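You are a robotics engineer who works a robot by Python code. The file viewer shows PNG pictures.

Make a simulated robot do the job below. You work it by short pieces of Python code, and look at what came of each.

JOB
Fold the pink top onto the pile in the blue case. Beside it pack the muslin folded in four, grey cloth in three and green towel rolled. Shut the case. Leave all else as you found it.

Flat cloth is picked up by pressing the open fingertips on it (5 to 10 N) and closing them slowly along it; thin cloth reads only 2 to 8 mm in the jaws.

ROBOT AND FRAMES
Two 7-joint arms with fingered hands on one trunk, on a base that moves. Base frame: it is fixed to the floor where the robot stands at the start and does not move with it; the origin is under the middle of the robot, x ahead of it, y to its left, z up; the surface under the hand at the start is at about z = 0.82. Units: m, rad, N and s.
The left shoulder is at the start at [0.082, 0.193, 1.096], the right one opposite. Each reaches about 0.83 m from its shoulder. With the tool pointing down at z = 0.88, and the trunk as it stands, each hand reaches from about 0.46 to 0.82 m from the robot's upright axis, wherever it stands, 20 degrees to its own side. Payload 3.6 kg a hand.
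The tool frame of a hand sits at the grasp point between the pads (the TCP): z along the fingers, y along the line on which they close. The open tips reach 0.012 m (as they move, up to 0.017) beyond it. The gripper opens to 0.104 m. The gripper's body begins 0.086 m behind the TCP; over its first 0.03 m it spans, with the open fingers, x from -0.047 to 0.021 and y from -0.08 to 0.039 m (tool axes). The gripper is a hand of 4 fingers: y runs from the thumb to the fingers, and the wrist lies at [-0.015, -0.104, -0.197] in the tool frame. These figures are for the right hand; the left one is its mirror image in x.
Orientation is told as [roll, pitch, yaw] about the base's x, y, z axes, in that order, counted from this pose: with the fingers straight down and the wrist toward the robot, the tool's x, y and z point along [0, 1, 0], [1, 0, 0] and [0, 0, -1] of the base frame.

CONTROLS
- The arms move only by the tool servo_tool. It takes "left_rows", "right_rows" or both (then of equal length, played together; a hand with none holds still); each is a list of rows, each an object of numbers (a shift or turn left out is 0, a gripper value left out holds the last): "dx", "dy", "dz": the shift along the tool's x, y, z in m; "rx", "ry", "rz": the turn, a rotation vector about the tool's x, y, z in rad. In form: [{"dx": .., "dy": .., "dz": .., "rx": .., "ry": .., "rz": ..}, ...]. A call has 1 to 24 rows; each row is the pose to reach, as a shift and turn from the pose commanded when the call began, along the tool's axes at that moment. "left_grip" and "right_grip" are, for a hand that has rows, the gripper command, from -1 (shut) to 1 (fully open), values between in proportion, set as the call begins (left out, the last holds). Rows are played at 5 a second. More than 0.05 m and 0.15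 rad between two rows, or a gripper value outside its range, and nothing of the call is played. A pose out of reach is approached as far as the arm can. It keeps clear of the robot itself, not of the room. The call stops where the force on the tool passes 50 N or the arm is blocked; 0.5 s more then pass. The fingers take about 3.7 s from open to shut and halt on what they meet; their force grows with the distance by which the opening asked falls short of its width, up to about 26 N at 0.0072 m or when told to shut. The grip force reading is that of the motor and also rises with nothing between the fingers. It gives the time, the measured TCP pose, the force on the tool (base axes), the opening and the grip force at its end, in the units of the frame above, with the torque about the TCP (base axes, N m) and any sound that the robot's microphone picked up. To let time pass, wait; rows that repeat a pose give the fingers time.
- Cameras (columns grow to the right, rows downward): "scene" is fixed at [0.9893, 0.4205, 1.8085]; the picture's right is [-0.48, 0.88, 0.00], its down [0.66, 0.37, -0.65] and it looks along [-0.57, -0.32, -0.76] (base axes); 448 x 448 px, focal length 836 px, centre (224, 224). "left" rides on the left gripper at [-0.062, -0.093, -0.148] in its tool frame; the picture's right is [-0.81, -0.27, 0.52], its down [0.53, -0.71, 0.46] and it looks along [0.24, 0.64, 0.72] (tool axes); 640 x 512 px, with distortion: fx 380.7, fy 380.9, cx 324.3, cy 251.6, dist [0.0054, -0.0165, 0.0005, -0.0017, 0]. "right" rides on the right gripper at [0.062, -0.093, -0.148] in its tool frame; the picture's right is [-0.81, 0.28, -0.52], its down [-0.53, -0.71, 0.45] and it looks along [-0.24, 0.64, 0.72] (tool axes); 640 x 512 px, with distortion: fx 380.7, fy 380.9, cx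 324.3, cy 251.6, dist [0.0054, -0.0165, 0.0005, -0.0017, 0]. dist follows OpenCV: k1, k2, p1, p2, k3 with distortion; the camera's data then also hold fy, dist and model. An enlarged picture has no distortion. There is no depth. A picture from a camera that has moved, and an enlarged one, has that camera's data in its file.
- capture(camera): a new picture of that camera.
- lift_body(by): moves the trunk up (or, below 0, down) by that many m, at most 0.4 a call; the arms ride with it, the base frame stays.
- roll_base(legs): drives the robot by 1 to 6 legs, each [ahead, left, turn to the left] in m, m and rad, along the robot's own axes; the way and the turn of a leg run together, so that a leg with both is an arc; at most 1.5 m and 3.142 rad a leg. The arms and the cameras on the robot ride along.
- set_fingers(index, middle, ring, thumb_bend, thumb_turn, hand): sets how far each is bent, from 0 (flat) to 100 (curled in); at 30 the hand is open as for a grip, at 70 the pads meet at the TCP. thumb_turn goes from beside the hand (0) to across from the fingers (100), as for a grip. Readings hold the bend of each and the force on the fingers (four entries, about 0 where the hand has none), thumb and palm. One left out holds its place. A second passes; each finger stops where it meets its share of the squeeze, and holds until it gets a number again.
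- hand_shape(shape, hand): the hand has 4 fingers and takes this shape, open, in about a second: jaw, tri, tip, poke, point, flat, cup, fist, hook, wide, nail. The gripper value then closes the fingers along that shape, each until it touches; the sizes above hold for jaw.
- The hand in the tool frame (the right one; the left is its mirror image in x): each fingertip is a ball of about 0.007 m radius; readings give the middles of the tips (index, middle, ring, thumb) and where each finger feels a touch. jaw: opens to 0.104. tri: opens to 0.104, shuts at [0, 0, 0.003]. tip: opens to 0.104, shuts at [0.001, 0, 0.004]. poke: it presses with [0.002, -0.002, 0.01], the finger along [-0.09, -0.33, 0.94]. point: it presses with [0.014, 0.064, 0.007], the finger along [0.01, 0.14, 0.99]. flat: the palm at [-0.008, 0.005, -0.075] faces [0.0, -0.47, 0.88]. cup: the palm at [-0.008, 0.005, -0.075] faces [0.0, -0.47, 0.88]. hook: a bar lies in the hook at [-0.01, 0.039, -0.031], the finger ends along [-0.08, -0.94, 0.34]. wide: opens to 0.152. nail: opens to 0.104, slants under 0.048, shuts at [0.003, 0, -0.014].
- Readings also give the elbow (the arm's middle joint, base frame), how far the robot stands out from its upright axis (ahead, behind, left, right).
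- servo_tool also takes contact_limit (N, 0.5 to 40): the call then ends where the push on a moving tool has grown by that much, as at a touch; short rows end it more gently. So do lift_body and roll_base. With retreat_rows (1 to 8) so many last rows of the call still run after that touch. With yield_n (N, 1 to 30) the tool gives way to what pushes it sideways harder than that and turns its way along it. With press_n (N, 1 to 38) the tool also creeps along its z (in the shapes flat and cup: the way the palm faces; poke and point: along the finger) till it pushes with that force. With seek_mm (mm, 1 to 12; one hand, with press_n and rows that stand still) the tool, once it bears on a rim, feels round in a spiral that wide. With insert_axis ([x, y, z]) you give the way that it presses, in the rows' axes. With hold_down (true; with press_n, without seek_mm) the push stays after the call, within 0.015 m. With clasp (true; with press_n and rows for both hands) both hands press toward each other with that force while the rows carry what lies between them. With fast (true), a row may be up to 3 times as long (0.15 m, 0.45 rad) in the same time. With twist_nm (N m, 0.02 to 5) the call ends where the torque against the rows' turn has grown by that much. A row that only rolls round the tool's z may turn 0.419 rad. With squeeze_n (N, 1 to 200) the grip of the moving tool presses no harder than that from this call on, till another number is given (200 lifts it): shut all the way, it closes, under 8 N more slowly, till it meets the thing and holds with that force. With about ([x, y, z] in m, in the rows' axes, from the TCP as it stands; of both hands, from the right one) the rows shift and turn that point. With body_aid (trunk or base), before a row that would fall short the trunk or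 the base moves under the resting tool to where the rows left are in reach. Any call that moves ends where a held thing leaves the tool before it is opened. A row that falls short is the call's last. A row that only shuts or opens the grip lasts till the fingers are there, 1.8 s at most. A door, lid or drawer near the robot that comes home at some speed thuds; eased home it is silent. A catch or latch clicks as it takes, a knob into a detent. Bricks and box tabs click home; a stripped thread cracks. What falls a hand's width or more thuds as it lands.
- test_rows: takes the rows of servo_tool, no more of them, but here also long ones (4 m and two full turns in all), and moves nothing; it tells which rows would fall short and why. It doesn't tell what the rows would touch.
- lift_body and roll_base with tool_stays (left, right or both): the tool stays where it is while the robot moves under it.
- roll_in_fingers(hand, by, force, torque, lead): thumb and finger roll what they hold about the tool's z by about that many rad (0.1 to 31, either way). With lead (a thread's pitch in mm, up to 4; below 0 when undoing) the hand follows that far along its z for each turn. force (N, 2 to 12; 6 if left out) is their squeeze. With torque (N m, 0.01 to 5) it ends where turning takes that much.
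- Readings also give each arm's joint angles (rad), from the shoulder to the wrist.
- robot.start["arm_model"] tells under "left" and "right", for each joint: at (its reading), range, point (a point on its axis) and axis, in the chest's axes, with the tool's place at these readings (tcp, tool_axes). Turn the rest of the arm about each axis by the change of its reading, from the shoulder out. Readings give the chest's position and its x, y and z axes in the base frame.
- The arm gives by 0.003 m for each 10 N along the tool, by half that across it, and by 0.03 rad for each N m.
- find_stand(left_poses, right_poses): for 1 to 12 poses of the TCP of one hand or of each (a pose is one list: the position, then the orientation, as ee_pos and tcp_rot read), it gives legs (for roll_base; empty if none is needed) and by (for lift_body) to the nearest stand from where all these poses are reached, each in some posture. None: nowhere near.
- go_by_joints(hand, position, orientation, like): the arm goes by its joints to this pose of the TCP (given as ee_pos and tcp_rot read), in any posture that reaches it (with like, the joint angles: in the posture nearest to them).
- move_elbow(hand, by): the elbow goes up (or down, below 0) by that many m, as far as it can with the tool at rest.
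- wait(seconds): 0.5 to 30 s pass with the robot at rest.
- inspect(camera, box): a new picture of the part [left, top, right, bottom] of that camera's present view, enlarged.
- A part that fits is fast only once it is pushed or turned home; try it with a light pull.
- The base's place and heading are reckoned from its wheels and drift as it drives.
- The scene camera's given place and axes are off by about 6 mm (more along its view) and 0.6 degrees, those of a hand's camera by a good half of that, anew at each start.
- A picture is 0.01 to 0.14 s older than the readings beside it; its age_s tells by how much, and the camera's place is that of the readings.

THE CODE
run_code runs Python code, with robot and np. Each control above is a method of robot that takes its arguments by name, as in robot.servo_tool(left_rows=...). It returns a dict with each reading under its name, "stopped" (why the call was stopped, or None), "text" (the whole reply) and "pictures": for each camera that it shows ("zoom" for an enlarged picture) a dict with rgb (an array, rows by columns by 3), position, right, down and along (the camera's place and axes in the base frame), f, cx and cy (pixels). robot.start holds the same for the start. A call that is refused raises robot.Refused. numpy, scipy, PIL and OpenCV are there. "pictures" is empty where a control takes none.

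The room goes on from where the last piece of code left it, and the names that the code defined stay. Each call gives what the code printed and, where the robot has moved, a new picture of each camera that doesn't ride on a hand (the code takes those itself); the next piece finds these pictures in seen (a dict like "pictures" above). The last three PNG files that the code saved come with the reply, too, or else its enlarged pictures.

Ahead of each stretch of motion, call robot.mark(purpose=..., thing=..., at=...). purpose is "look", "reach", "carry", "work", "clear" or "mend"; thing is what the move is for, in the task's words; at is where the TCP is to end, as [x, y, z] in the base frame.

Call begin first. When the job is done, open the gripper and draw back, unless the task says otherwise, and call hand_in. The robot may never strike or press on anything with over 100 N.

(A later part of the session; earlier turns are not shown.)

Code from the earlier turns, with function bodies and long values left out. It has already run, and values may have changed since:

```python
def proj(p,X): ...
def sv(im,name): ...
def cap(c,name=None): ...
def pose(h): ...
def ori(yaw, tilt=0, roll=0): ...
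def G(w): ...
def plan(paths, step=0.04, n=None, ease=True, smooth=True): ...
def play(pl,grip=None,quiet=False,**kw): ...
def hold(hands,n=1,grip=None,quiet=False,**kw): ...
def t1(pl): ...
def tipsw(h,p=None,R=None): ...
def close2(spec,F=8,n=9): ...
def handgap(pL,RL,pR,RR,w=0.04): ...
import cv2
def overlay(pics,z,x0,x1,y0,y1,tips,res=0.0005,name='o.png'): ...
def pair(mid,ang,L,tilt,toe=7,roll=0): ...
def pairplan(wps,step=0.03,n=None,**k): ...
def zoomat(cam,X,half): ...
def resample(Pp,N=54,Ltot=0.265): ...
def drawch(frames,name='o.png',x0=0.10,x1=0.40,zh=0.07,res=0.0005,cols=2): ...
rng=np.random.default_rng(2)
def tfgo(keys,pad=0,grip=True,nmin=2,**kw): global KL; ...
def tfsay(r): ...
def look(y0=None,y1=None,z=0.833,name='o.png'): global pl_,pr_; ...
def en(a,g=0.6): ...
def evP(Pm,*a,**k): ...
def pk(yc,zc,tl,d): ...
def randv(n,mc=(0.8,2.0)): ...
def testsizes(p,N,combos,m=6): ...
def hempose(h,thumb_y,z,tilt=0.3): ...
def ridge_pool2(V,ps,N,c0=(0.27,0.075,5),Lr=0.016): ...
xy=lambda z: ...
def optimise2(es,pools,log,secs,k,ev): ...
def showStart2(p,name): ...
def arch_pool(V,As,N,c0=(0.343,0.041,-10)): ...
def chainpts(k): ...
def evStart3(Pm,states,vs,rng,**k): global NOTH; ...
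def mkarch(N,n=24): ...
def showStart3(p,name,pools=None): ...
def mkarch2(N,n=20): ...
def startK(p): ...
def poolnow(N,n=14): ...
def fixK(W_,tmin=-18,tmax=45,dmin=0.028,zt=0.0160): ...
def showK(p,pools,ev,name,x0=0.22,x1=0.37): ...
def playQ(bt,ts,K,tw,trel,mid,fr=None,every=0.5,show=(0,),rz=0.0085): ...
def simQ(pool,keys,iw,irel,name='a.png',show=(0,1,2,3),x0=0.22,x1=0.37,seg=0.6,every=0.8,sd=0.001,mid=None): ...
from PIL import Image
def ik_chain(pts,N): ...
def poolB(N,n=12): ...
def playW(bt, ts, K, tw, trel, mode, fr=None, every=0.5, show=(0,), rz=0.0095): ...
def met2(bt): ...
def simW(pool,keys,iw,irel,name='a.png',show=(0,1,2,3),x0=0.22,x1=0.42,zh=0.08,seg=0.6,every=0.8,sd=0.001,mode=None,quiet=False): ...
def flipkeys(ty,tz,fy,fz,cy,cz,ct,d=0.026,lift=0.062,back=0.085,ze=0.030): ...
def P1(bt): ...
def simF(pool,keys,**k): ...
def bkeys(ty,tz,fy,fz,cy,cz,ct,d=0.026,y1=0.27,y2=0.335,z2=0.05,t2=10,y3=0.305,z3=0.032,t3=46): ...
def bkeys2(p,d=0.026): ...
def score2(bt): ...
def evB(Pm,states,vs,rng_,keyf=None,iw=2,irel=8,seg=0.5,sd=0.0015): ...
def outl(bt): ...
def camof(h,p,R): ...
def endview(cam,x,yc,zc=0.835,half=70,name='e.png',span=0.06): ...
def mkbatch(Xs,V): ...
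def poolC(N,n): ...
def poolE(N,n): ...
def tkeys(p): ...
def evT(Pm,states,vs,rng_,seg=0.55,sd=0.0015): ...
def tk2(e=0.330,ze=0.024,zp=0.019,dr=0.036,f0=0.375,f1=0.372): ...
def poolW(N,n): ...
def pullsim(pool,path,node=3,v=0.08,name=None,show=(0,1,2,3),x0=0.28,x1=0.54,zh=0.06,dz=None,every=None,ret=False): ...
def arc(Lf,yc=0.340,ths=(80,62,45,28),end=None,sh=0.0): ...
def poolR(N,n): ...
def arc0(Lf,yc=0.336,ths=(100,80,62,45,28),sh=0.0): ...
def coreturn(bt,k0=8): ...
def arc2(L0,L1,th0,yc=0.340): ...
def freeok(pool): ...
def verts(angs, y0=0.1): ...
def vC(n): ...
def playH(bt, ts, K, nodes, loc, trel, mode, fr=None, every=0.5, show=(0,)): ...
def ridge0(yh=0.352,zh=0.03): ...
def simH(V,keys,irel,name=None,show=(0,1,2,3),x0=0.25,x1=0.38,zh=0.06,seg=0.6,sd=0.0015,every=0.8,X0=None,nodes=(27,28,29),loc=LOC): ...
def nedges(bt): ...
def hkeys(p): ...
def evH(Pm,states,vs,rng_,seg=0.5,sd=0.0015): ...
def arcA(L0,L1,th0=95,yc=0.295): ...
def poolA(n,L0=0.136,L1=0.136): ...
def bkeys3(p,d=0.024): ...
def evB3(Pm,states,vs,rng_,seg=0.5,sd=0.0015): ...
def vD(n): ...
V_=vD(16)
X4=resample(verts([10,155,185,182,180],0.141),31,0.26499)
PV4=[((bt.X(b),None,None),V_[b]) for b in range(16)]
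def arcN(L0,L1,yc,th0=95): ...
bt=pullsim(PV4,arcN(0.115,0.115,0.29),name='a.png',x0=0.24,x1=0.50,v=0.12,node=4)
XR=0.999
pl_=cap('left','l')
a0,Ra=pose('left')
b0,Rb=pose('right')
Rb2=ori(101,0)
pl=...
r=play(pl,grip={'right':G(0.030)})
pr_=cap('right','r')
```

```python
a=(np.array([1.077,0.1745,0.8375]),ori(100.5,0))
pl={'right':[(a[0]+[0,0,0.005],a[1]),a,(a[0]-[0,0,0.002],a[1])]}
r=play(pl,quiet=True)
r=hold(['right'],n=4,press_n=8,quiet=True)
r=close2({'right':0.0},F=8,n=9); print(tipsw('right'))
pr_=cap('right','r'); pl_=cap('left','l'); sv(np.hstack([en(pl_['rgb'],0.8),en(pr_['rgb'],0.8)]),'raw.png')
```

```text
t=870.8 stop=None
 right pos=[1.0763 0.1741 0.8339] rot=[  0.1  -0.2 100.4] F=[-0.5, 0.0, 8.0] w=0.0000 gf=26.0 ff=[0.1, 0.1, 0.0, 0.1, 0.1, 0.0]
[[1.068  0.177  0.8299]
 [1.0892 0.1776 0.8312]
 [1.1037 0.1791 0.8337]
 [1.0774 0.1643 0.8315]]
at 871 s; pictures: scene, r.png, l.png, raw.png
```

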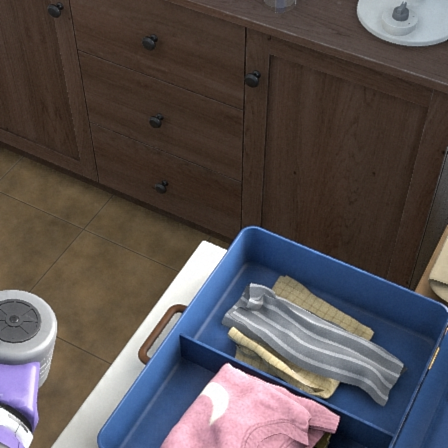

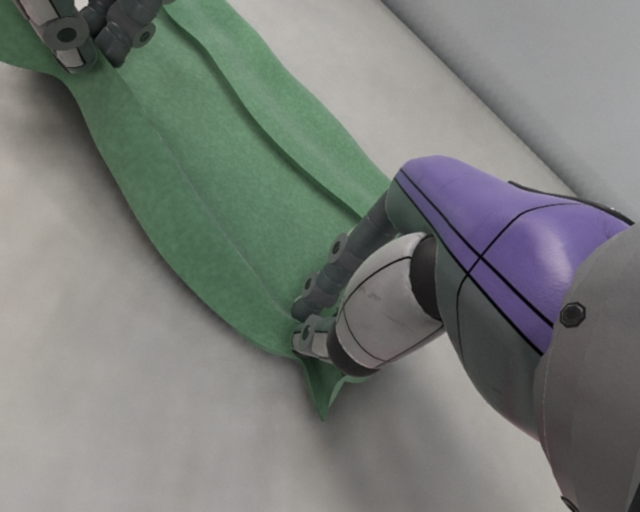

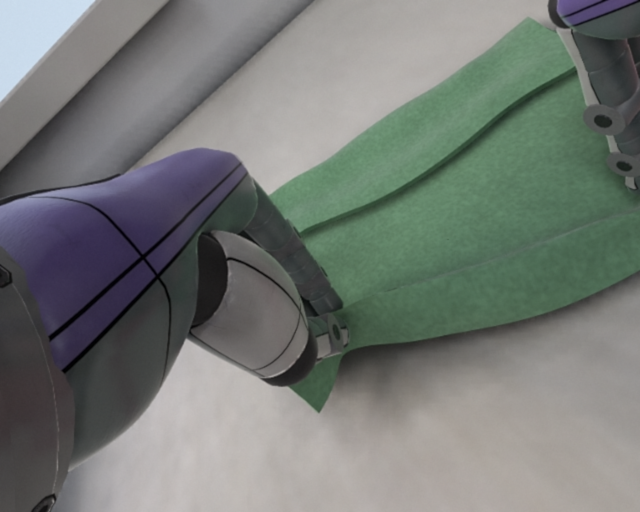

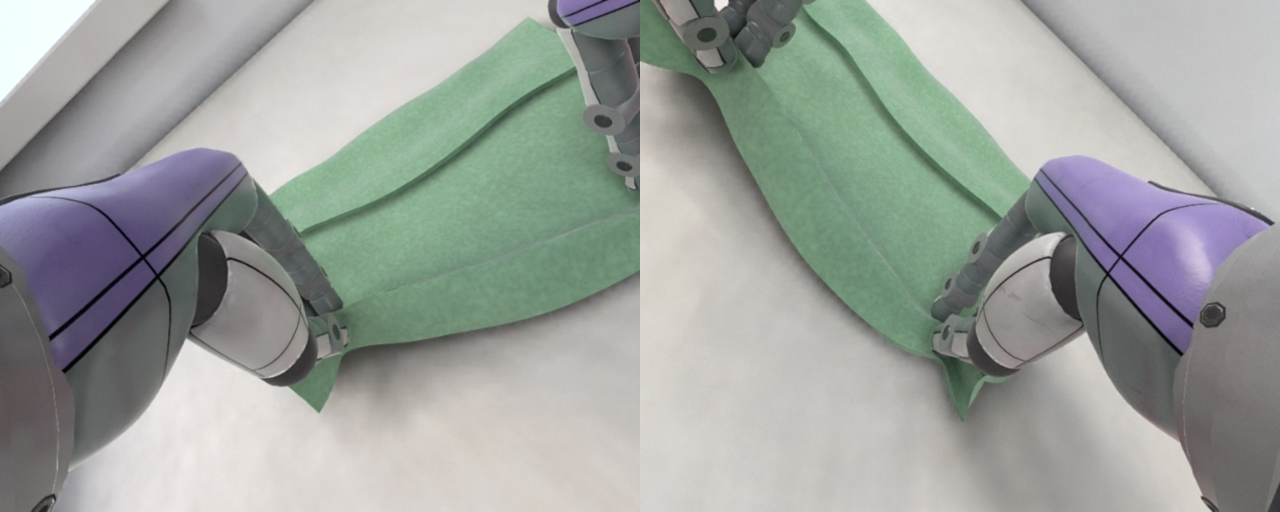

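```python
robot.mark(purpose='work',thing='green towel',at=[0.91,0.42,0.852])
overlay([pl_,pr_],0.832,XR-0.16,XR+0.16,0.14,0.36,[],res=0.0005,name='o0.png')
XR=0.996; LH=0.160
A1=pair([XR,0.195,0.868],0,LH,-2,9); A2=pair([XR,0.222,0.905],0,LH,-10,9)
pl=plan({'left':[A1[0],A2[0]],'right':[A1[1],A2[1]]},step=0.02); assert t1(pl)==['every row is in reach']; print(handgap(*A1[0],*A1[1]))
r=play(pl)
pl_=cap('left','l'); pr_=cap('right','r'); sv(np.hstack([en(pl_['rgb'],0.8),en(pr_['rgb'],0.8)]),'raw.png')
overlay([pl_,pr_],0.832,XR-0.16,XR+0.16,0.18,0.36,[],res=0.0005,name='o.png'); sv(np.array(Image.open('o0.png')),'o1.png')
```

```text
0.024
t=872.5 stop=None
 left pos=[0.9164 0.2223 0.9053] rot=[-1.6  9.9 80.7] F=[0.0, 0.1, 0.0] w=0.0066 gf=26.4 ff=[0.0, 0.0, 0.0, 0.1, 0.1, 0.1]
 right pos=[1.0756 0.2217 0.9011] rot=[ 1.5 10.  99.2] F=[0.5, 0.8, 0.2] w=0.0000 gf=26.2 ff=[0.1, 0.0, 0.1, 0.0, 0.0, 0.1]
at 873 s; pictures: scene, raw.png, o.png, o1.png
```

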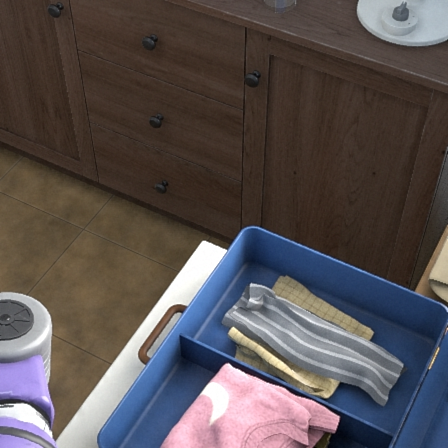

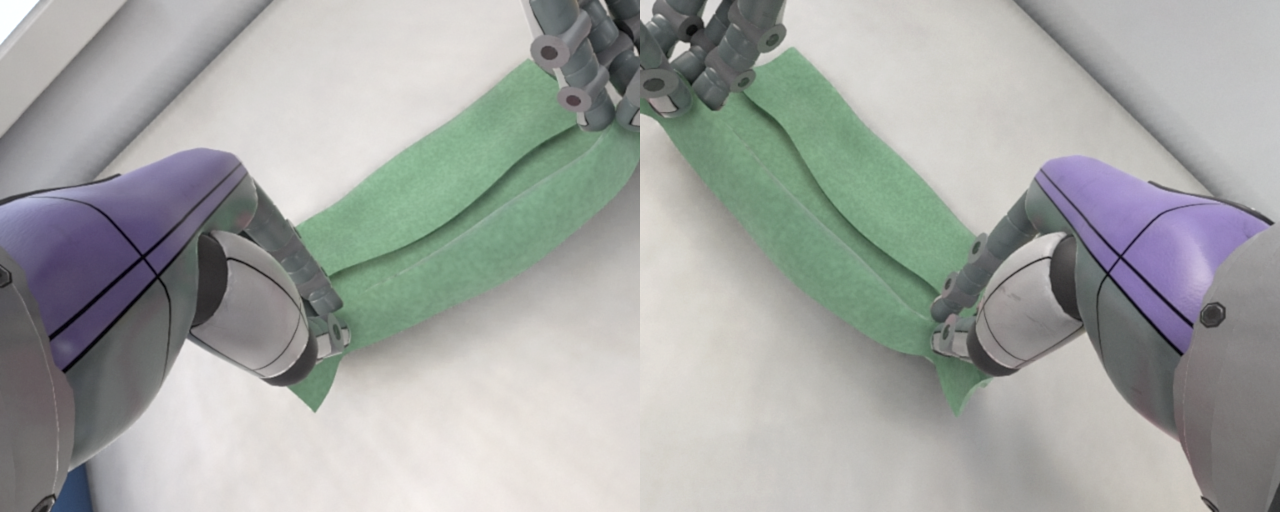

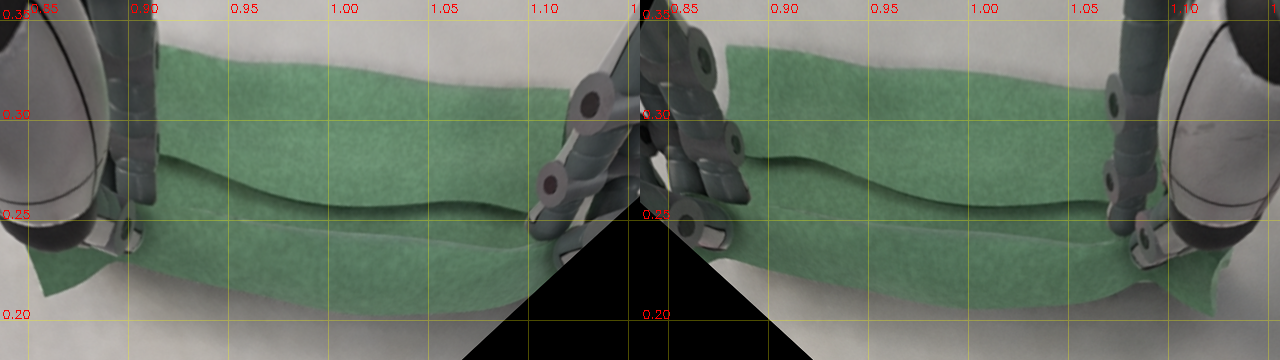

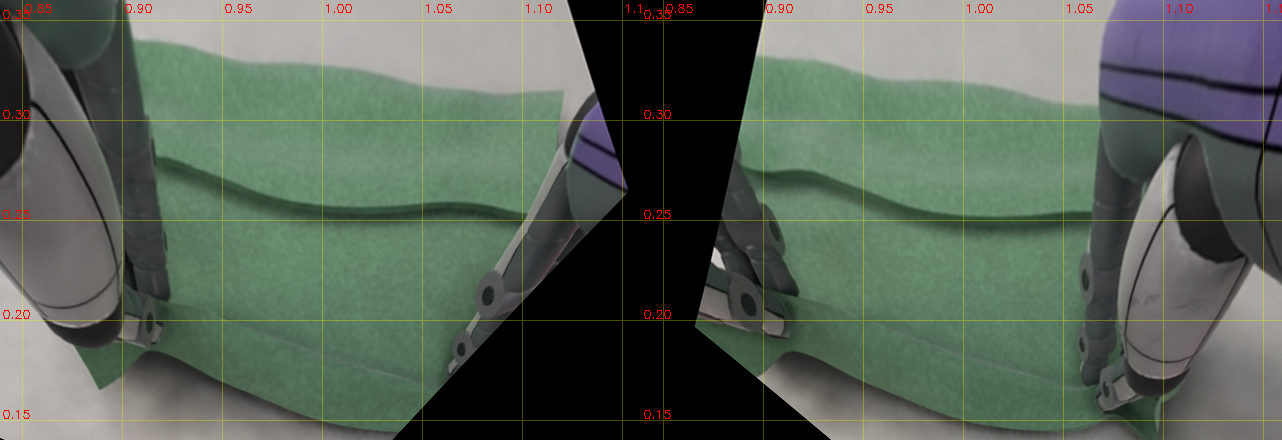

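```python
import time, inspect as _ins
pl_=cap('left','l'); pr_=cap('right','r'); ps_=cap('scene','s')
print(pose('left')[0],pose('right')[0])
```

```text
[0.9164 0.2223 0.9053] [1.0756 0.2217 0.9011]
at 873 s; pictures: l.png, r.png, s.png
```

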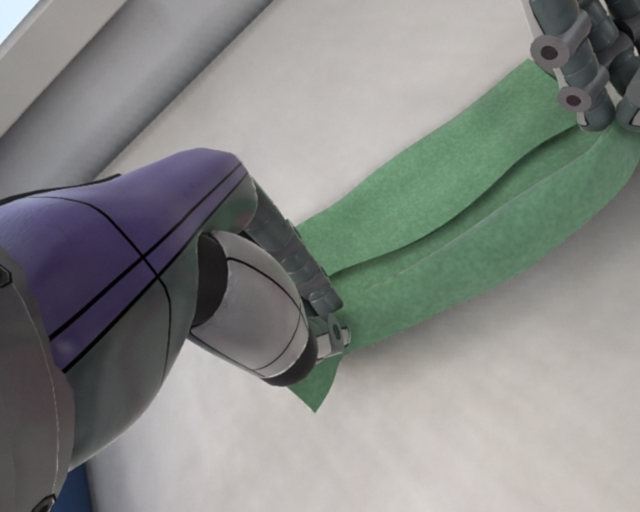

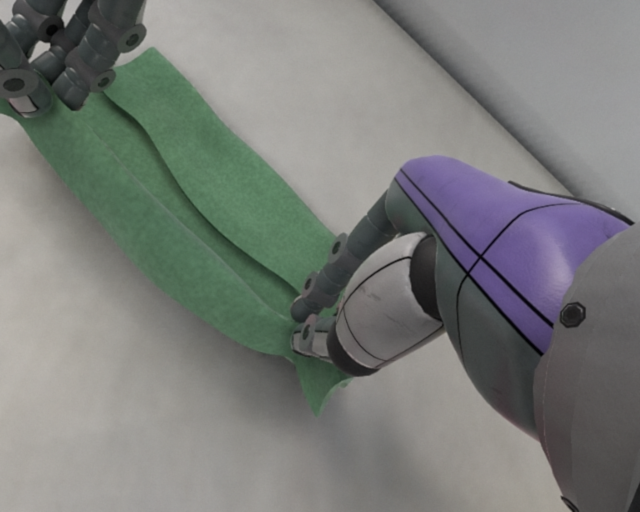

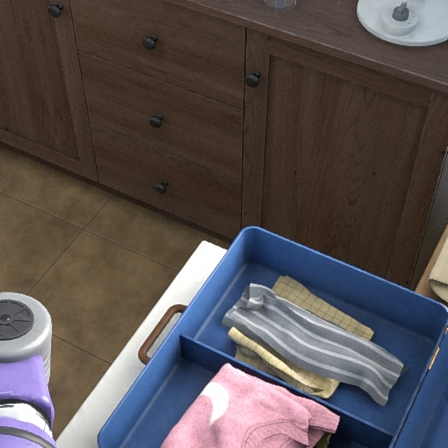

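```python
import linecache
bt=pullsim(PV4,arcN(0.12,0.12,0.29),name='a.png',x0=0.22,x1=0.50,zh=0.13,v=0.12,node=4); print(P1(bt).astype(int),np.round(coreturn(bt),1))
print(np.round(PV4[0][0][0][[0,20,21,22,23,24,30]],3))
overlay([pl_,pr_],0.832,XR-0.16,XR+0.16,0.18,0.36,[],res=0.0005,name='o.png')
```

```text
[121  72 123 121  72  72 121  72 123  72 121  73 121  73 121 121] [1.1 0.5 1.1 1.1 0.5 0.5 1.1 0.5 1.1 0.5 1.1 0.5 1.1 0.5 1.1 1.1]
[[0.141 0.003]
 [0.318 0.003]
 [0.326 0.003]
 [0.335 0.003]
 [0.328 0.008]
 [0.32  0.012]
 [0.268 0.008]]
at 873 s; pictures: a.png, o.png
```

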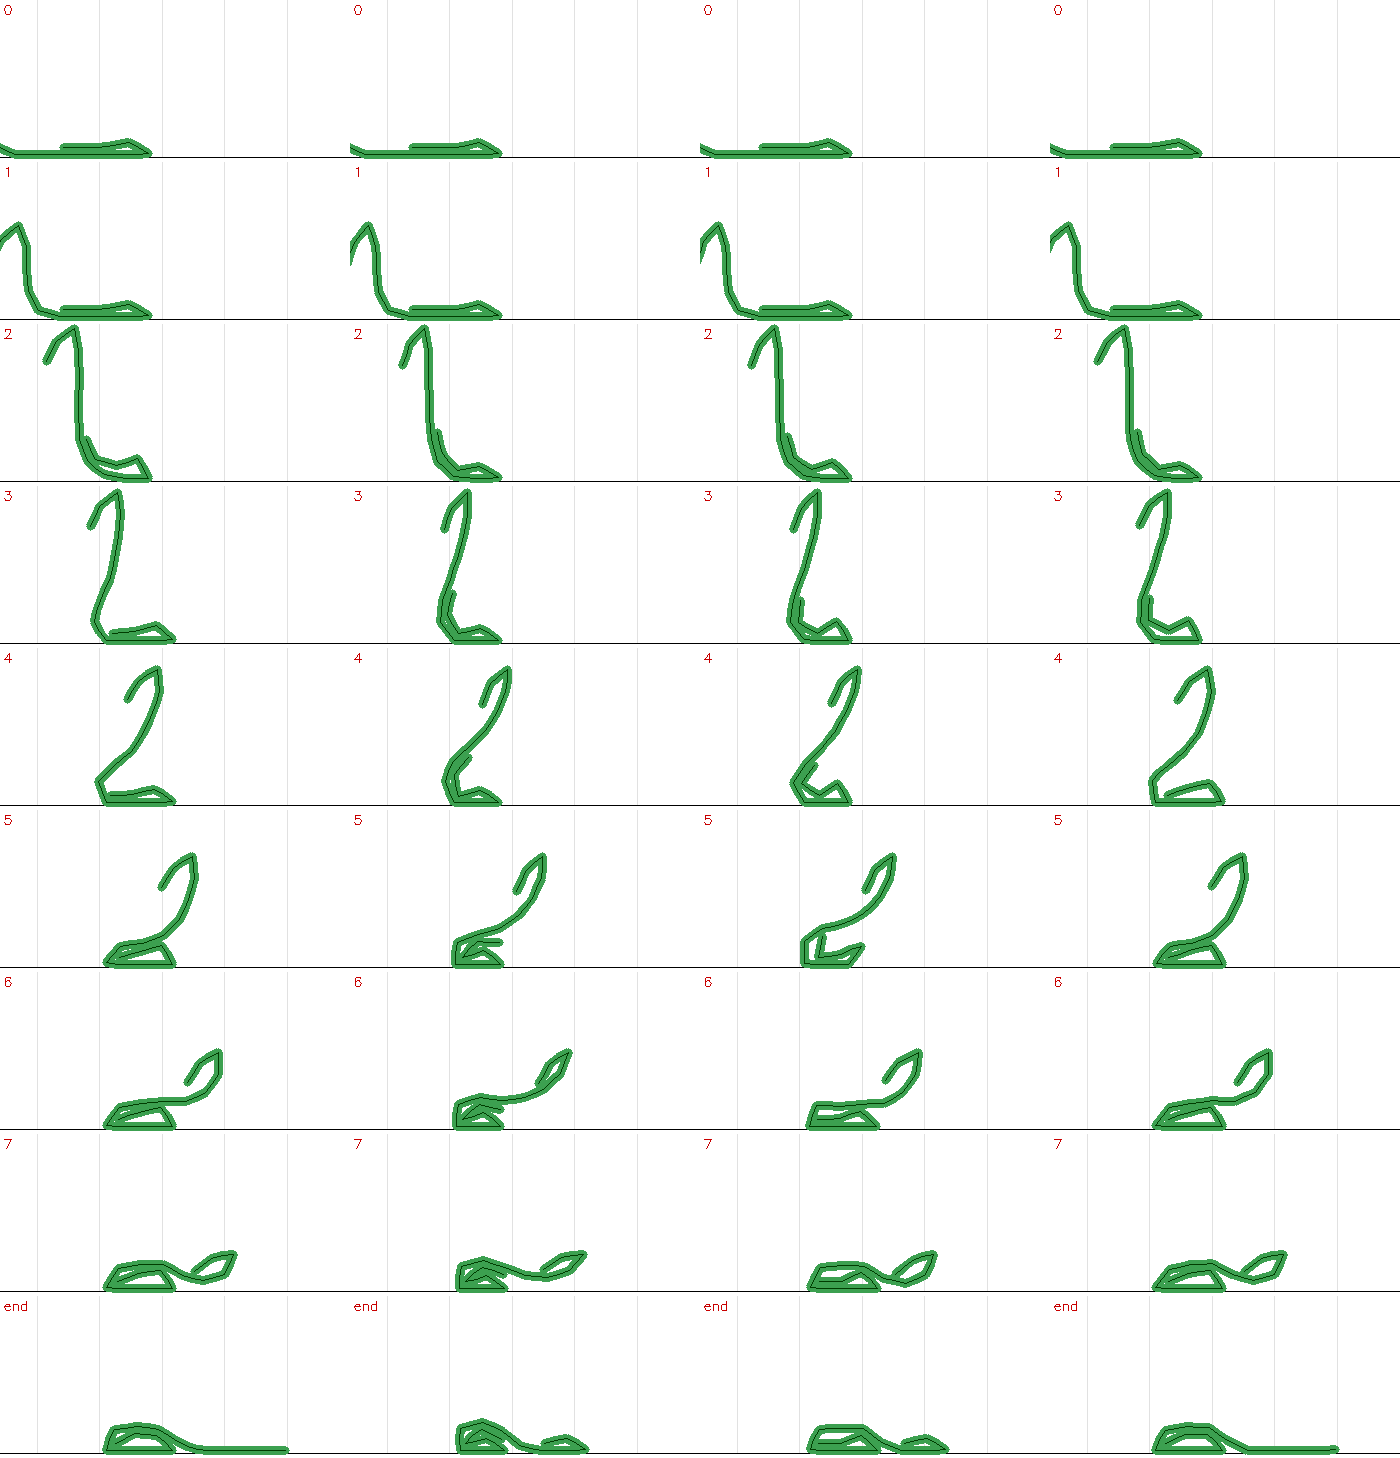

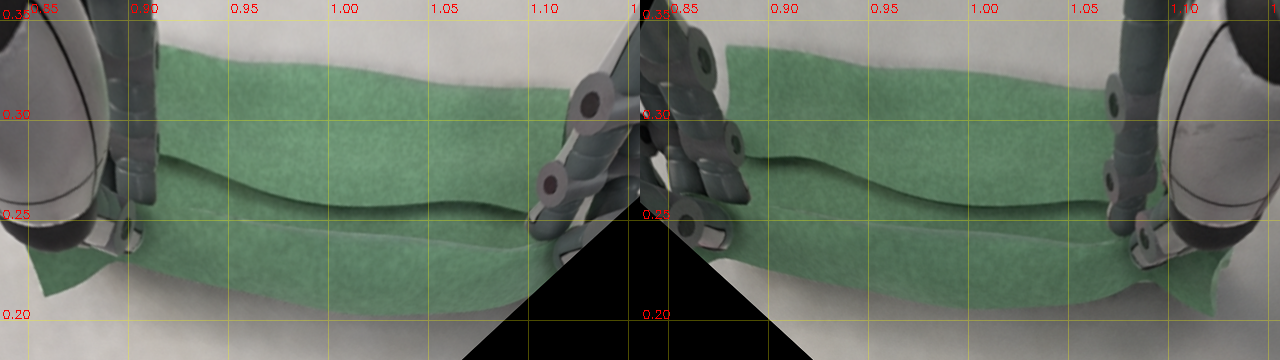

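```python
robot.mark(purpose='work',thing='green towel',at=[0.916,0.42,0.853])
pl=pairplan([([XR,0.243,0.927],-2.5,LH,-13,9),([XR,0.264,0.939],-4.5,LH,-15,9)],step=0.012); print(t1(pl),len(pl['left']))
if t1(pl)==['every row is in reach']:
    r=play(pl)
    pl_=cap('left','l'); pr_=cap('right','r'); sv(np.hstack([en(pl_['rgb'],0.8),en(pr_['rgb'],0.8)]),'raw.png')
    overlay([pl_,pr_],0.832,XR-0.16,XR+0.16,0.20,0.38,[],res=0.0005,name='o.png')
    za=zoomat('left',[1.03,0.30,0.84],130); zb=zoomat('right',[0.96,0.30,0.84],130); sv(np.hstack([en(za['rgb'],0.7),en(zb['rgb'],0.7)]),'z.png')
```

```text
['every row is in reach'] 6
t=874.2 stop=None
 left pos=[0.9163 0.2703 0.9383] rot=[-2.3 14.7 76.3] F=[0.2, 0.4, 0.2] w=0.0066 gf=26.2 ff=[0.0, 0.1, 0.0, 0.0, 0.0, 0.0]
 right pos=[1.0767 0.2587 0.9387] rot=[ 2.4 14.7 94.9] F=[0.2, 0.8, 0.1] w=0.0000 gf=25.8 ff=[0.1, 0.1, 0.1, 0.0, 0.1, 0.0]
at 874 s; pictures: scene, raw.png, o.png, z.png
```

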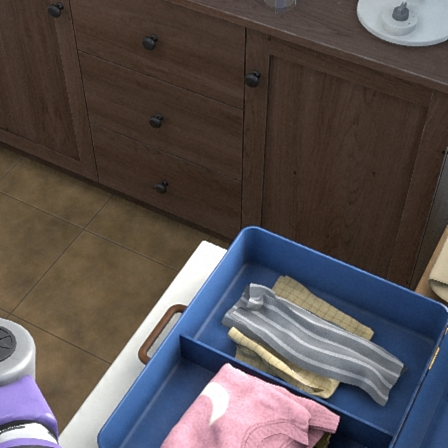

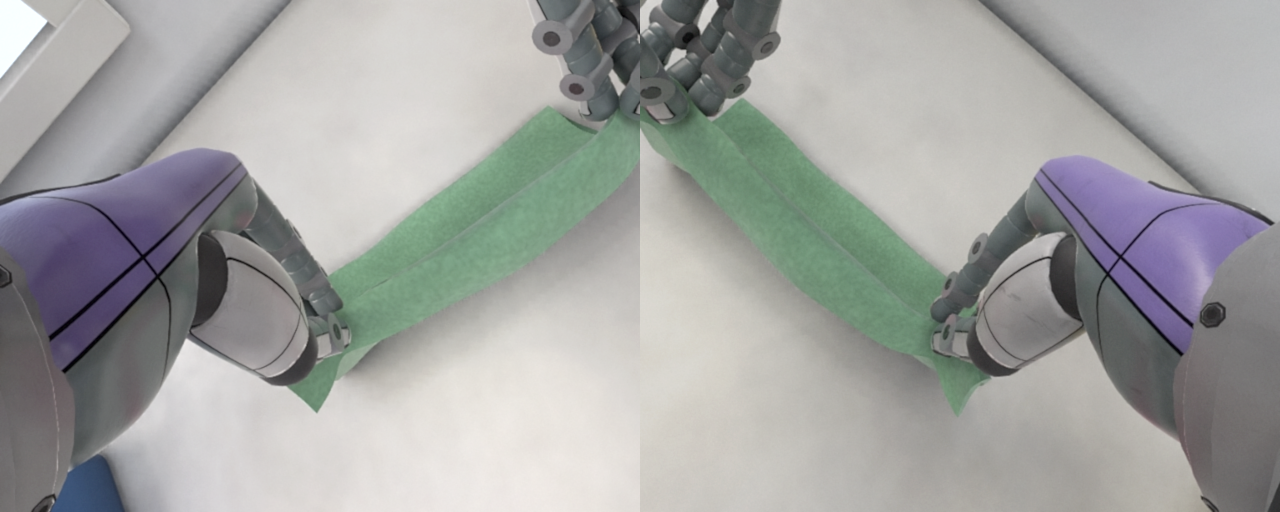

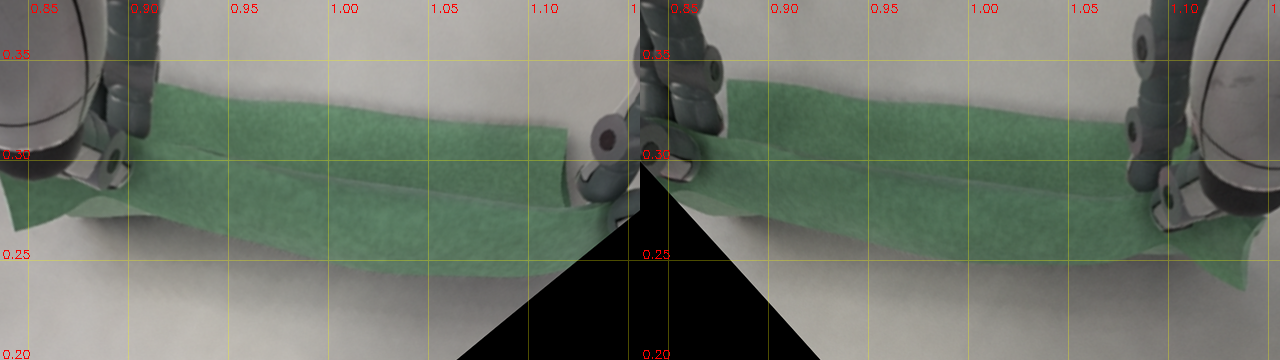

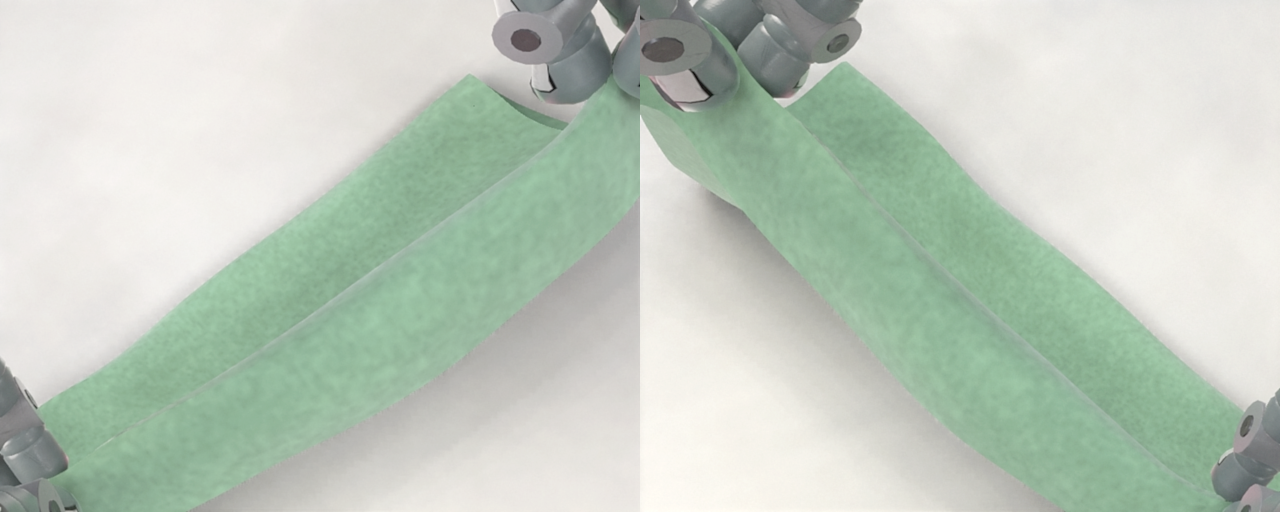

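```python
def liftsim(pool,y,zs,node=4,pre=((0.20,0.04),(0.235,0.078),(0.255,0.10)),v=0.06):
    bt=mkbatch([p[0][0] for p in pool],[p[1] for p in pool]); cur=bt.Z[:,node].copy(); out=[]; fr=[]; bt.k=0
    for j,q in enumerate(list(pre)+[(y(z) if callable(y) else y,z) for z in zs]):
        q=complex(*q); n=max(1,int(np.abs(q-cur).max()/v/bt.dt)); vv=(q-cur)/(n*bt.dt)
        for i in range(n): bt.step(); bt.Z[:,node]=cur+vv*(i+1)*bt.dt; bt.V[:,node]=vv
        cur=np.full(bt.n,q)
        if j>=len(pre):
            for i in range(int(0.4/bt.dt)): bt.step(); bt.Z[:,node]=cur; bt.V[:,node]=0
            out.append(bt.Z.real[:,8:].max(1)); fr+= [(bt.X(b),[],'%.3f'%q.imag) for b in (0,1,2,4,5)]
    return np.array(out),fr,bt
zs=[0.112,0.118,0.124,0.130,0.136,0.142,0.148]
for y in (0.262,0.275,0.288):
    o,fr,bt=liftsim(PV4,y,zs); print(y); print(np.round(o*1000).astype(int))
    if y==0.275: drawch(fr,'a.png',x0=0.23,x1=0.40,zh=0.07,cols=5,res=0.0007)
```

```text
0.262
[[338 338 338 338 338 338 347 338 338 338 355 338 338 338 338 355]
 [353 336 337 337 337 337 355 337 336 342 356 338 337 338 354 355]
 [353 332 345 347 349 333 355 334 344 353 355 351 349 349 354 355]
 [350 338 344 346 347 339 351 340 344 350 351 349 348 349 351 351]
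 [349 338 341 343 343 338 346 339 341 345 347 345 344 345 346 348]
 [356 335 353 340 341 352 356 336 353 356 360 357 355 351 356 361]
 [352 344 351 348 348 351 382 347 351 382 385 381 352 381 384 385]]
0.275
[[344 338 338 338 338 338 344 338 338 338 356 338 338 338 338 356]
 [356 338 338 338 338 338 356 338 338 338 356 338 338 338 356 356]
 [356 338 345 356 338 338 356 338 355 356 356 356 355 356 356 356]
 [356 353 353 355 353 350 356 351 354 356 356 356 354 356 356 356]
 [355 351 352 354 352 349 355 351 352 355 355 355 353 355 355 355]
 [367 348 366 352 354 365 368 349 365 369 368 361 366 358 368 368]
 [365 358 363 361 360 363 394 360 363 395 396 392 364 393 394 395]]
0.288
[[356 338 338 338 338 338 349 338 338 338 356 338 338 338 338 356]
 [356 338 338 338 338 338 356 338 338 338 356 338 338 338 357 356]
 [356 338 338 357 338 338 356 338 357 352 356 338 357 339 357 356]
 [356 338 356 357 357 356 356 357 357 357 356 357 357 356 357 356]
 [356 354 355 357 357 356 356 357 357 357 356 357 357 356 357 356]
 [373 354 372 358 358 373 358 356 374 361 364 358 375 356 374 370]
 [373 369 372 372 372 373 405 371 373 376 406 372 374 371 407 407]]
at 874 s; pictures: a.png
```

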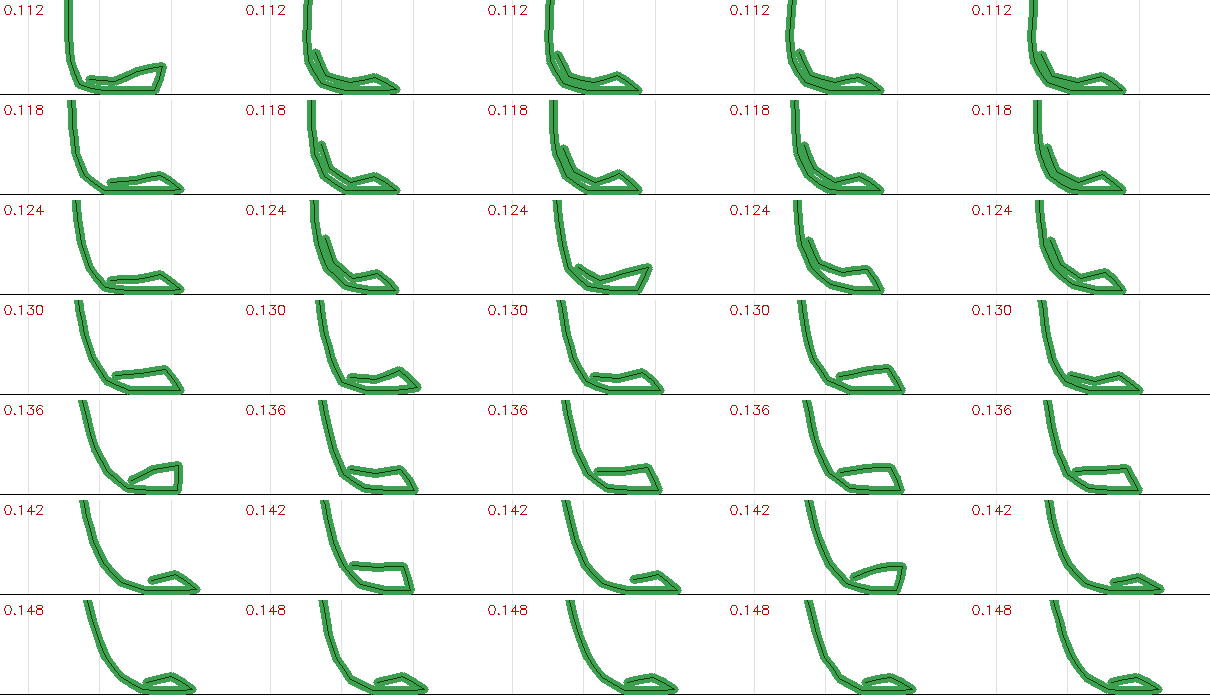

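```python
def rearline(p,z=0.826,xs=np.arange(0.89,1.115,0.02),y0=0.29,y1=0.42):
    res=0.0005; out=[]
    for x in xs:
        ys=np.arange(y1,y0,-res); X_=np.stack([np.full_like(ys,x),ys,np.full_like(ys,z)],1); uv=proj(p,X_).astype(np.float32)
        c=cv2.remap(np.asarray(p['rgb']),uv[None,:,0],uv[None,:,1],cv2.INTER_LINEAR)[0].astype(float); g=(c[:,1]-c[:,0])/(c[:,1]+1)>0.22
        k=np.convolve(g,np.ones(4),'valid')==4; i=np.argmax(k) if k.any() else -1
        out.append(ys[i] if i>3 and c[i-4].mean()>110 else np.nan)
    return np.array(out)
def rears():
    global pl_,pr_
    pl_=cap('left','l'); pr_=cap('right','r'); a=rearline(pl_); b=rearline(pr_); print(' L',np.round(a,3)); print(' R',np.round(b,3)); return np.nanmean([a,b],0)
import warnings; warnings.filterwarnings('ignore')
r0_=rears()
pl=pairplan([([XR,0.270,0.947],-5,LH,-15,9)],n=2); print(t1(pl))
r=play(pl); time.sleep(0.5); r1_=rears(); print(np.round(r1_-r0_,3))
overlay([pl_,pr_],0.832,XR-0.16,XR+0.16,0.22,0.40,[],res=0.0005,name='o.png')
za=zoomat('left',[1.03,0.31,0.84],130); zb=zoomat('right',[0.96,0.31,0.84],130); sv(np.hstack([en(za['rgb'],0.7),en(zb['rgb'],0.7)]),'z.png')
```

```text
L [  nan   nan 0.336 0.332 0.33  0.329 0.327 0.324 0.32  0.319   nan   nan]
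 R [0.341 0.339 0.335 0.331 0.329 0.329 0.327 0.323 0.321   nan   nan   nan]
['every row is in reach']
t=875.5 stop=None
 left pos=[0.9162 0.2773 0.9469] rot=[-2.3 14.7 75.8] F=[0.2, 0.6, 0.0] w=0.0066 gf=26.1 ff=[0.1, 0.0, 0.0, 0.0, 0.0, 0.0]
 right pos=[1.0754 0.2625 0.9469] rot=[ 2.2 15.1 94.4] F=[0.3, 0.7, 0.1] w=0.0000 gf=25.7 ff=[0.1, 0.0, 0.0, 0.0, 0.0, 0.0]
 L [  nan   nan 0.338 0.332 0.33  0.329 0.327 0.323 0.32  0.319   nan 0.317]
 R [0.343 0.341 0.336 0.331 0.33  0.329 0.327 0.323 0.32  0.319   nan   nan]
[ 0.002  0.002  0.002  0.001  0.001  0.     0.    -0.001 -0.     0.       nan    nan]
at 876 s; pictures: scene, r.png, o.png, z.png
```

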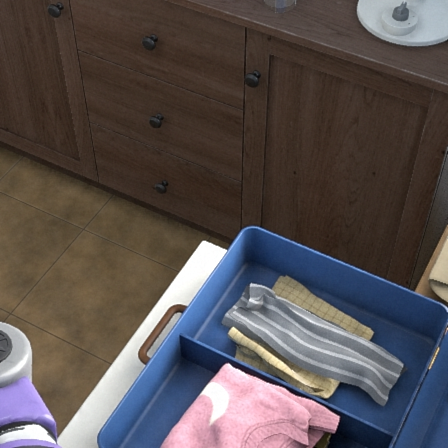

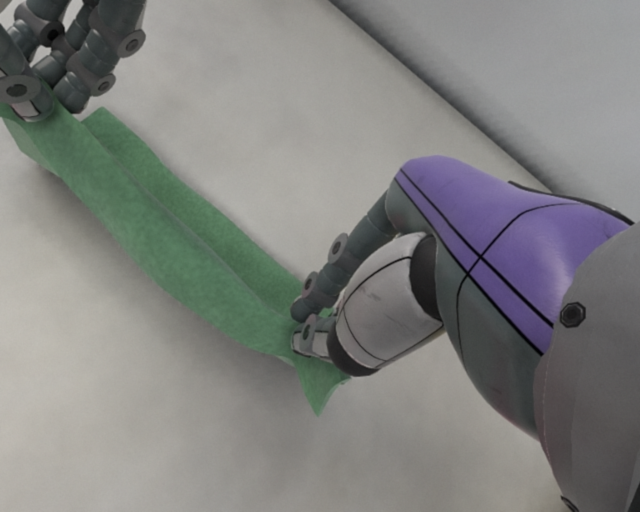

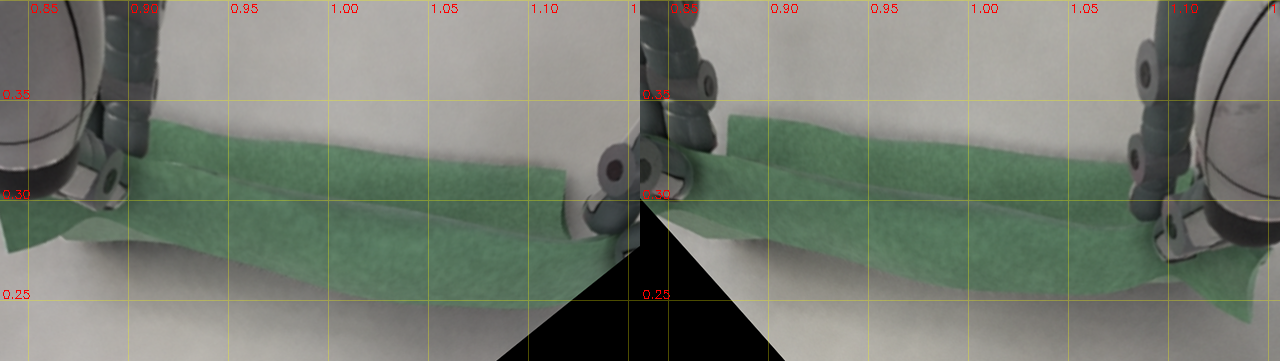

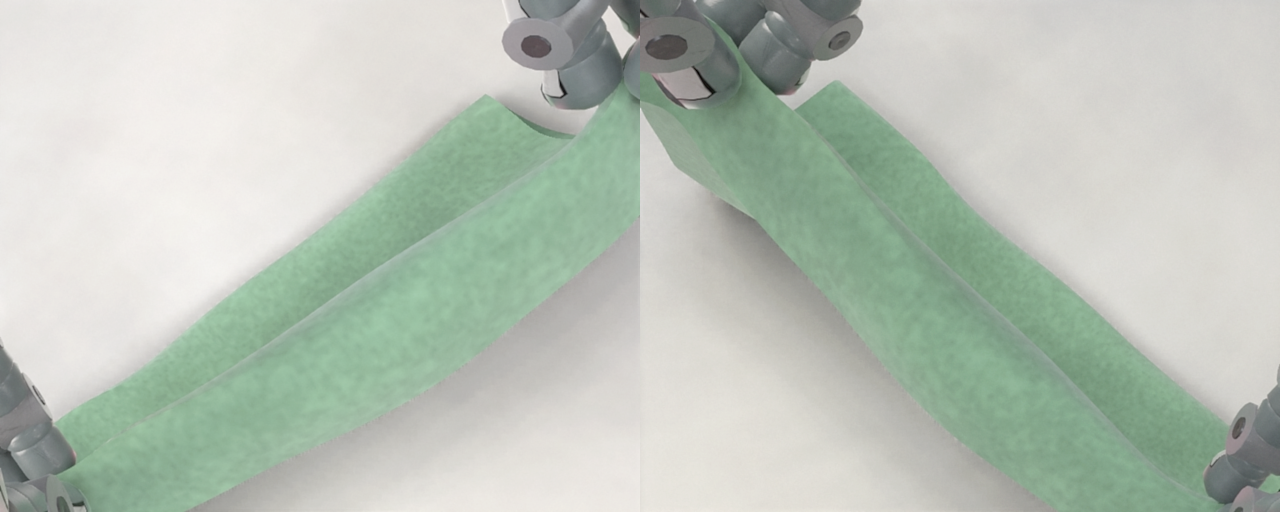

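```python
pl=pairplan([([XR,0.272,0.9535],-5,LH,-15,9)],n=2); print(t1(pl))
r=play(pl); time.sleep(0.5); r1_=rears(); print(np.round(r1_-r0_,3))
overlay([pl_,pr_],0.832,XR-0.16,XR+0.16,0.22,0.40,[],res=0.0005,name='o.png')
za=zoomat('left',[1.03,0.31,0.84],130); zb=zoomat('right',[0.96,0.31,0.84],130); sv(np.hstack([en(za['rgb'],0.7),en(zb['rgb'],0.7)]),'z.png')
```

```text
['every row is in reach']
t=876.2 stop=None
 left pos=[0.9162 0.2795 0.9533] rot=[-2.7 15.  75.7] F=[0.0, 0.2, -0.4] w=0.0066 gf=25.8 ff=[0.1, 0.1, 0.0, 0.0, 0.0, 0.0]
 right pos=[1.0758 0.2647 0.9532] rot=[ 2.5 14.6 94. ] F=[0.4, 0.5, 0.2] w=0.0000 gf=26.4 ff=[0.0, 0.0, 0.1, 0.0, 0.0, 0.0]
 L [  nan   nan 0.338 0.333 0.33  0.329 0.327 0.323 0.321 0.319 0.317   nan]
 R [0.343 0.341 0.337 0.332 0.33  0.329 0.326 0.323 0.321 0.32    nan   nan]
[ 0.003  0.002  0.002  0.001  0.001  0.    -0.001 -0.001  0.001  0.001    nan    nan]
at 876 s; pictures: scene, r.png, o.png, z.png
```

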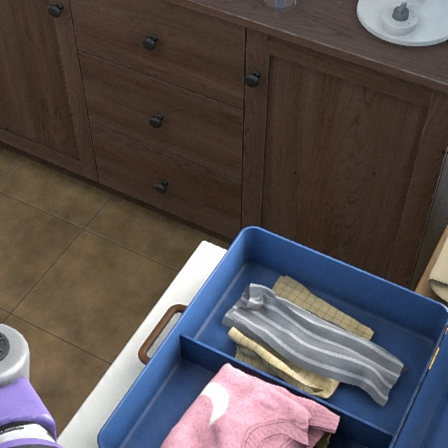

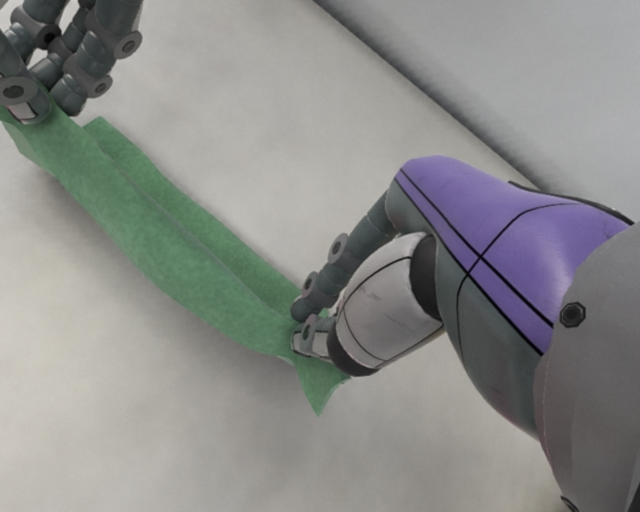

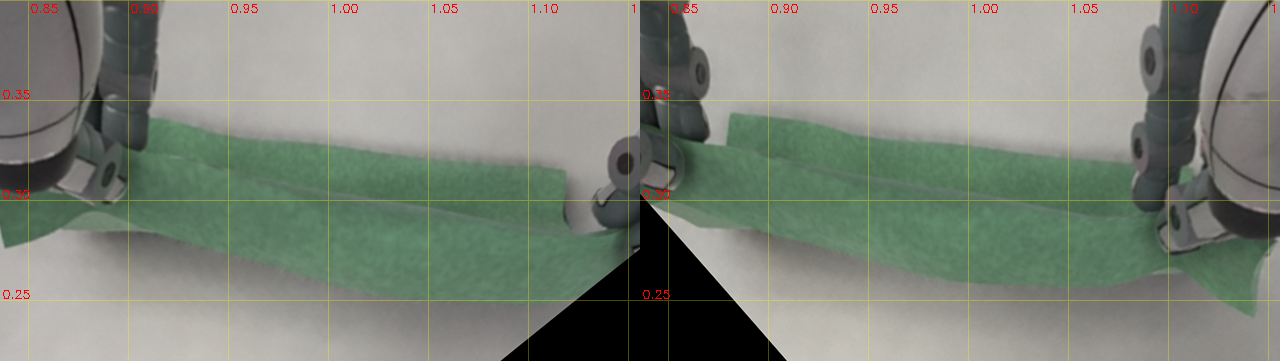

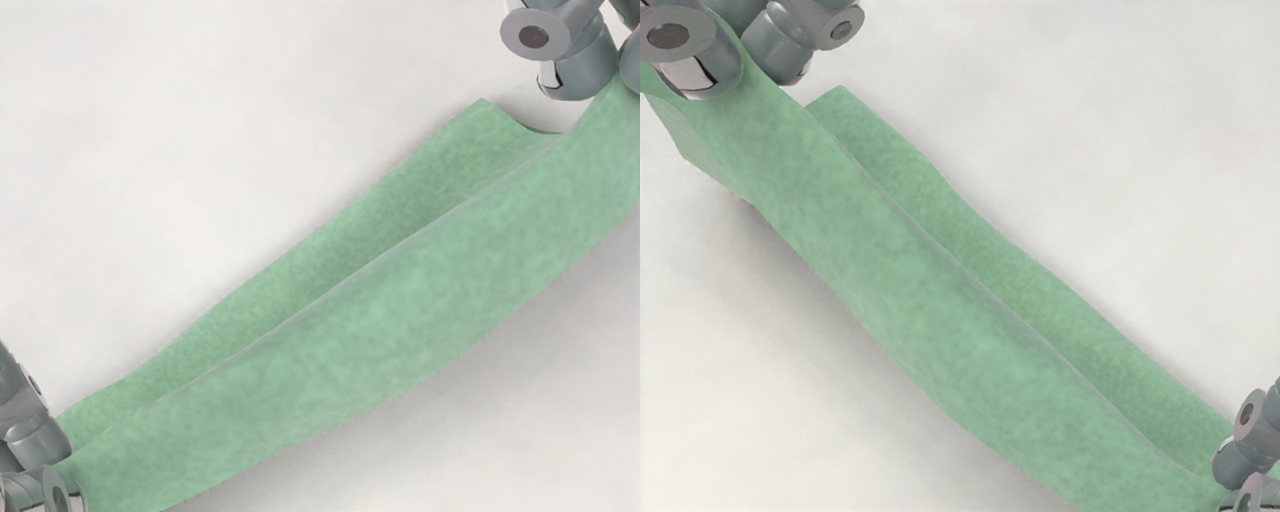

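```python
pl=pairplan([([XR,0.272,0.960],-5,LH,-15,9)],n=2); print(t1(pl))
r=play(pl); time.sleep(0.5); r1_=rears(); print(np.round(r1_-r0_,3))
overlay([pl_,pr_],0.832,XR-0.16,XR+0.16,0.22,0.40,[],res=0.0005,name='o.png')
za=zoomat('left',[1.03,0.31,0.84],130); zb=zoomat('right',[0.96,0.31,0.84],130); sv(np.hstack([en(za['rgb'],0.7),en(zb['rgb'],0.7)]),'z.png')
za=zoomat('left',[1.115,0.30,0.835],45); zb=zoomat('right',[0.88,0.32,0.835],45); sv(np.hstack([en(za['rgb'],0.7),en(zb['rgb'],0.7)]),'z2.png')
```

```text
['every row is in reach']
t=877.0 stop=None
 left pos=[0.9165 0.2787 0.9602] rot=[-2.3 14.7 75.8] F=[0.1, 0.2, 0.1] w=0.0066 gf=26.2 ff=[0.0, 0.0, 0.0, 0.0, 0.1, 0.0]
 right pos=[1.0759 0.2651 0.96  ] rot=[ 2.2 15.  94.5] F=[0.1, 0.4, 0.5] w=0.0000 gf=25.9 ff=[0.0, 0.0, 0.1, 0.0, 0.0, 0.0]
 L [  nan 0.343 0.34  0.334 0.33  0.329 0.326 0.323 0.321 0.319   nan   nan]
 R [0.344 0.342 0.338 0.333 0.33  0.329 0.326 0.324 0.321 0.32    nan   nan]
[ 0.004  0.003  0.004  0.002  0.001 -0.    -0.001 -0.     0.001  0.001    nan    nan]
at 877 s; pictures: scene, o.png, z.png, z2.png
```

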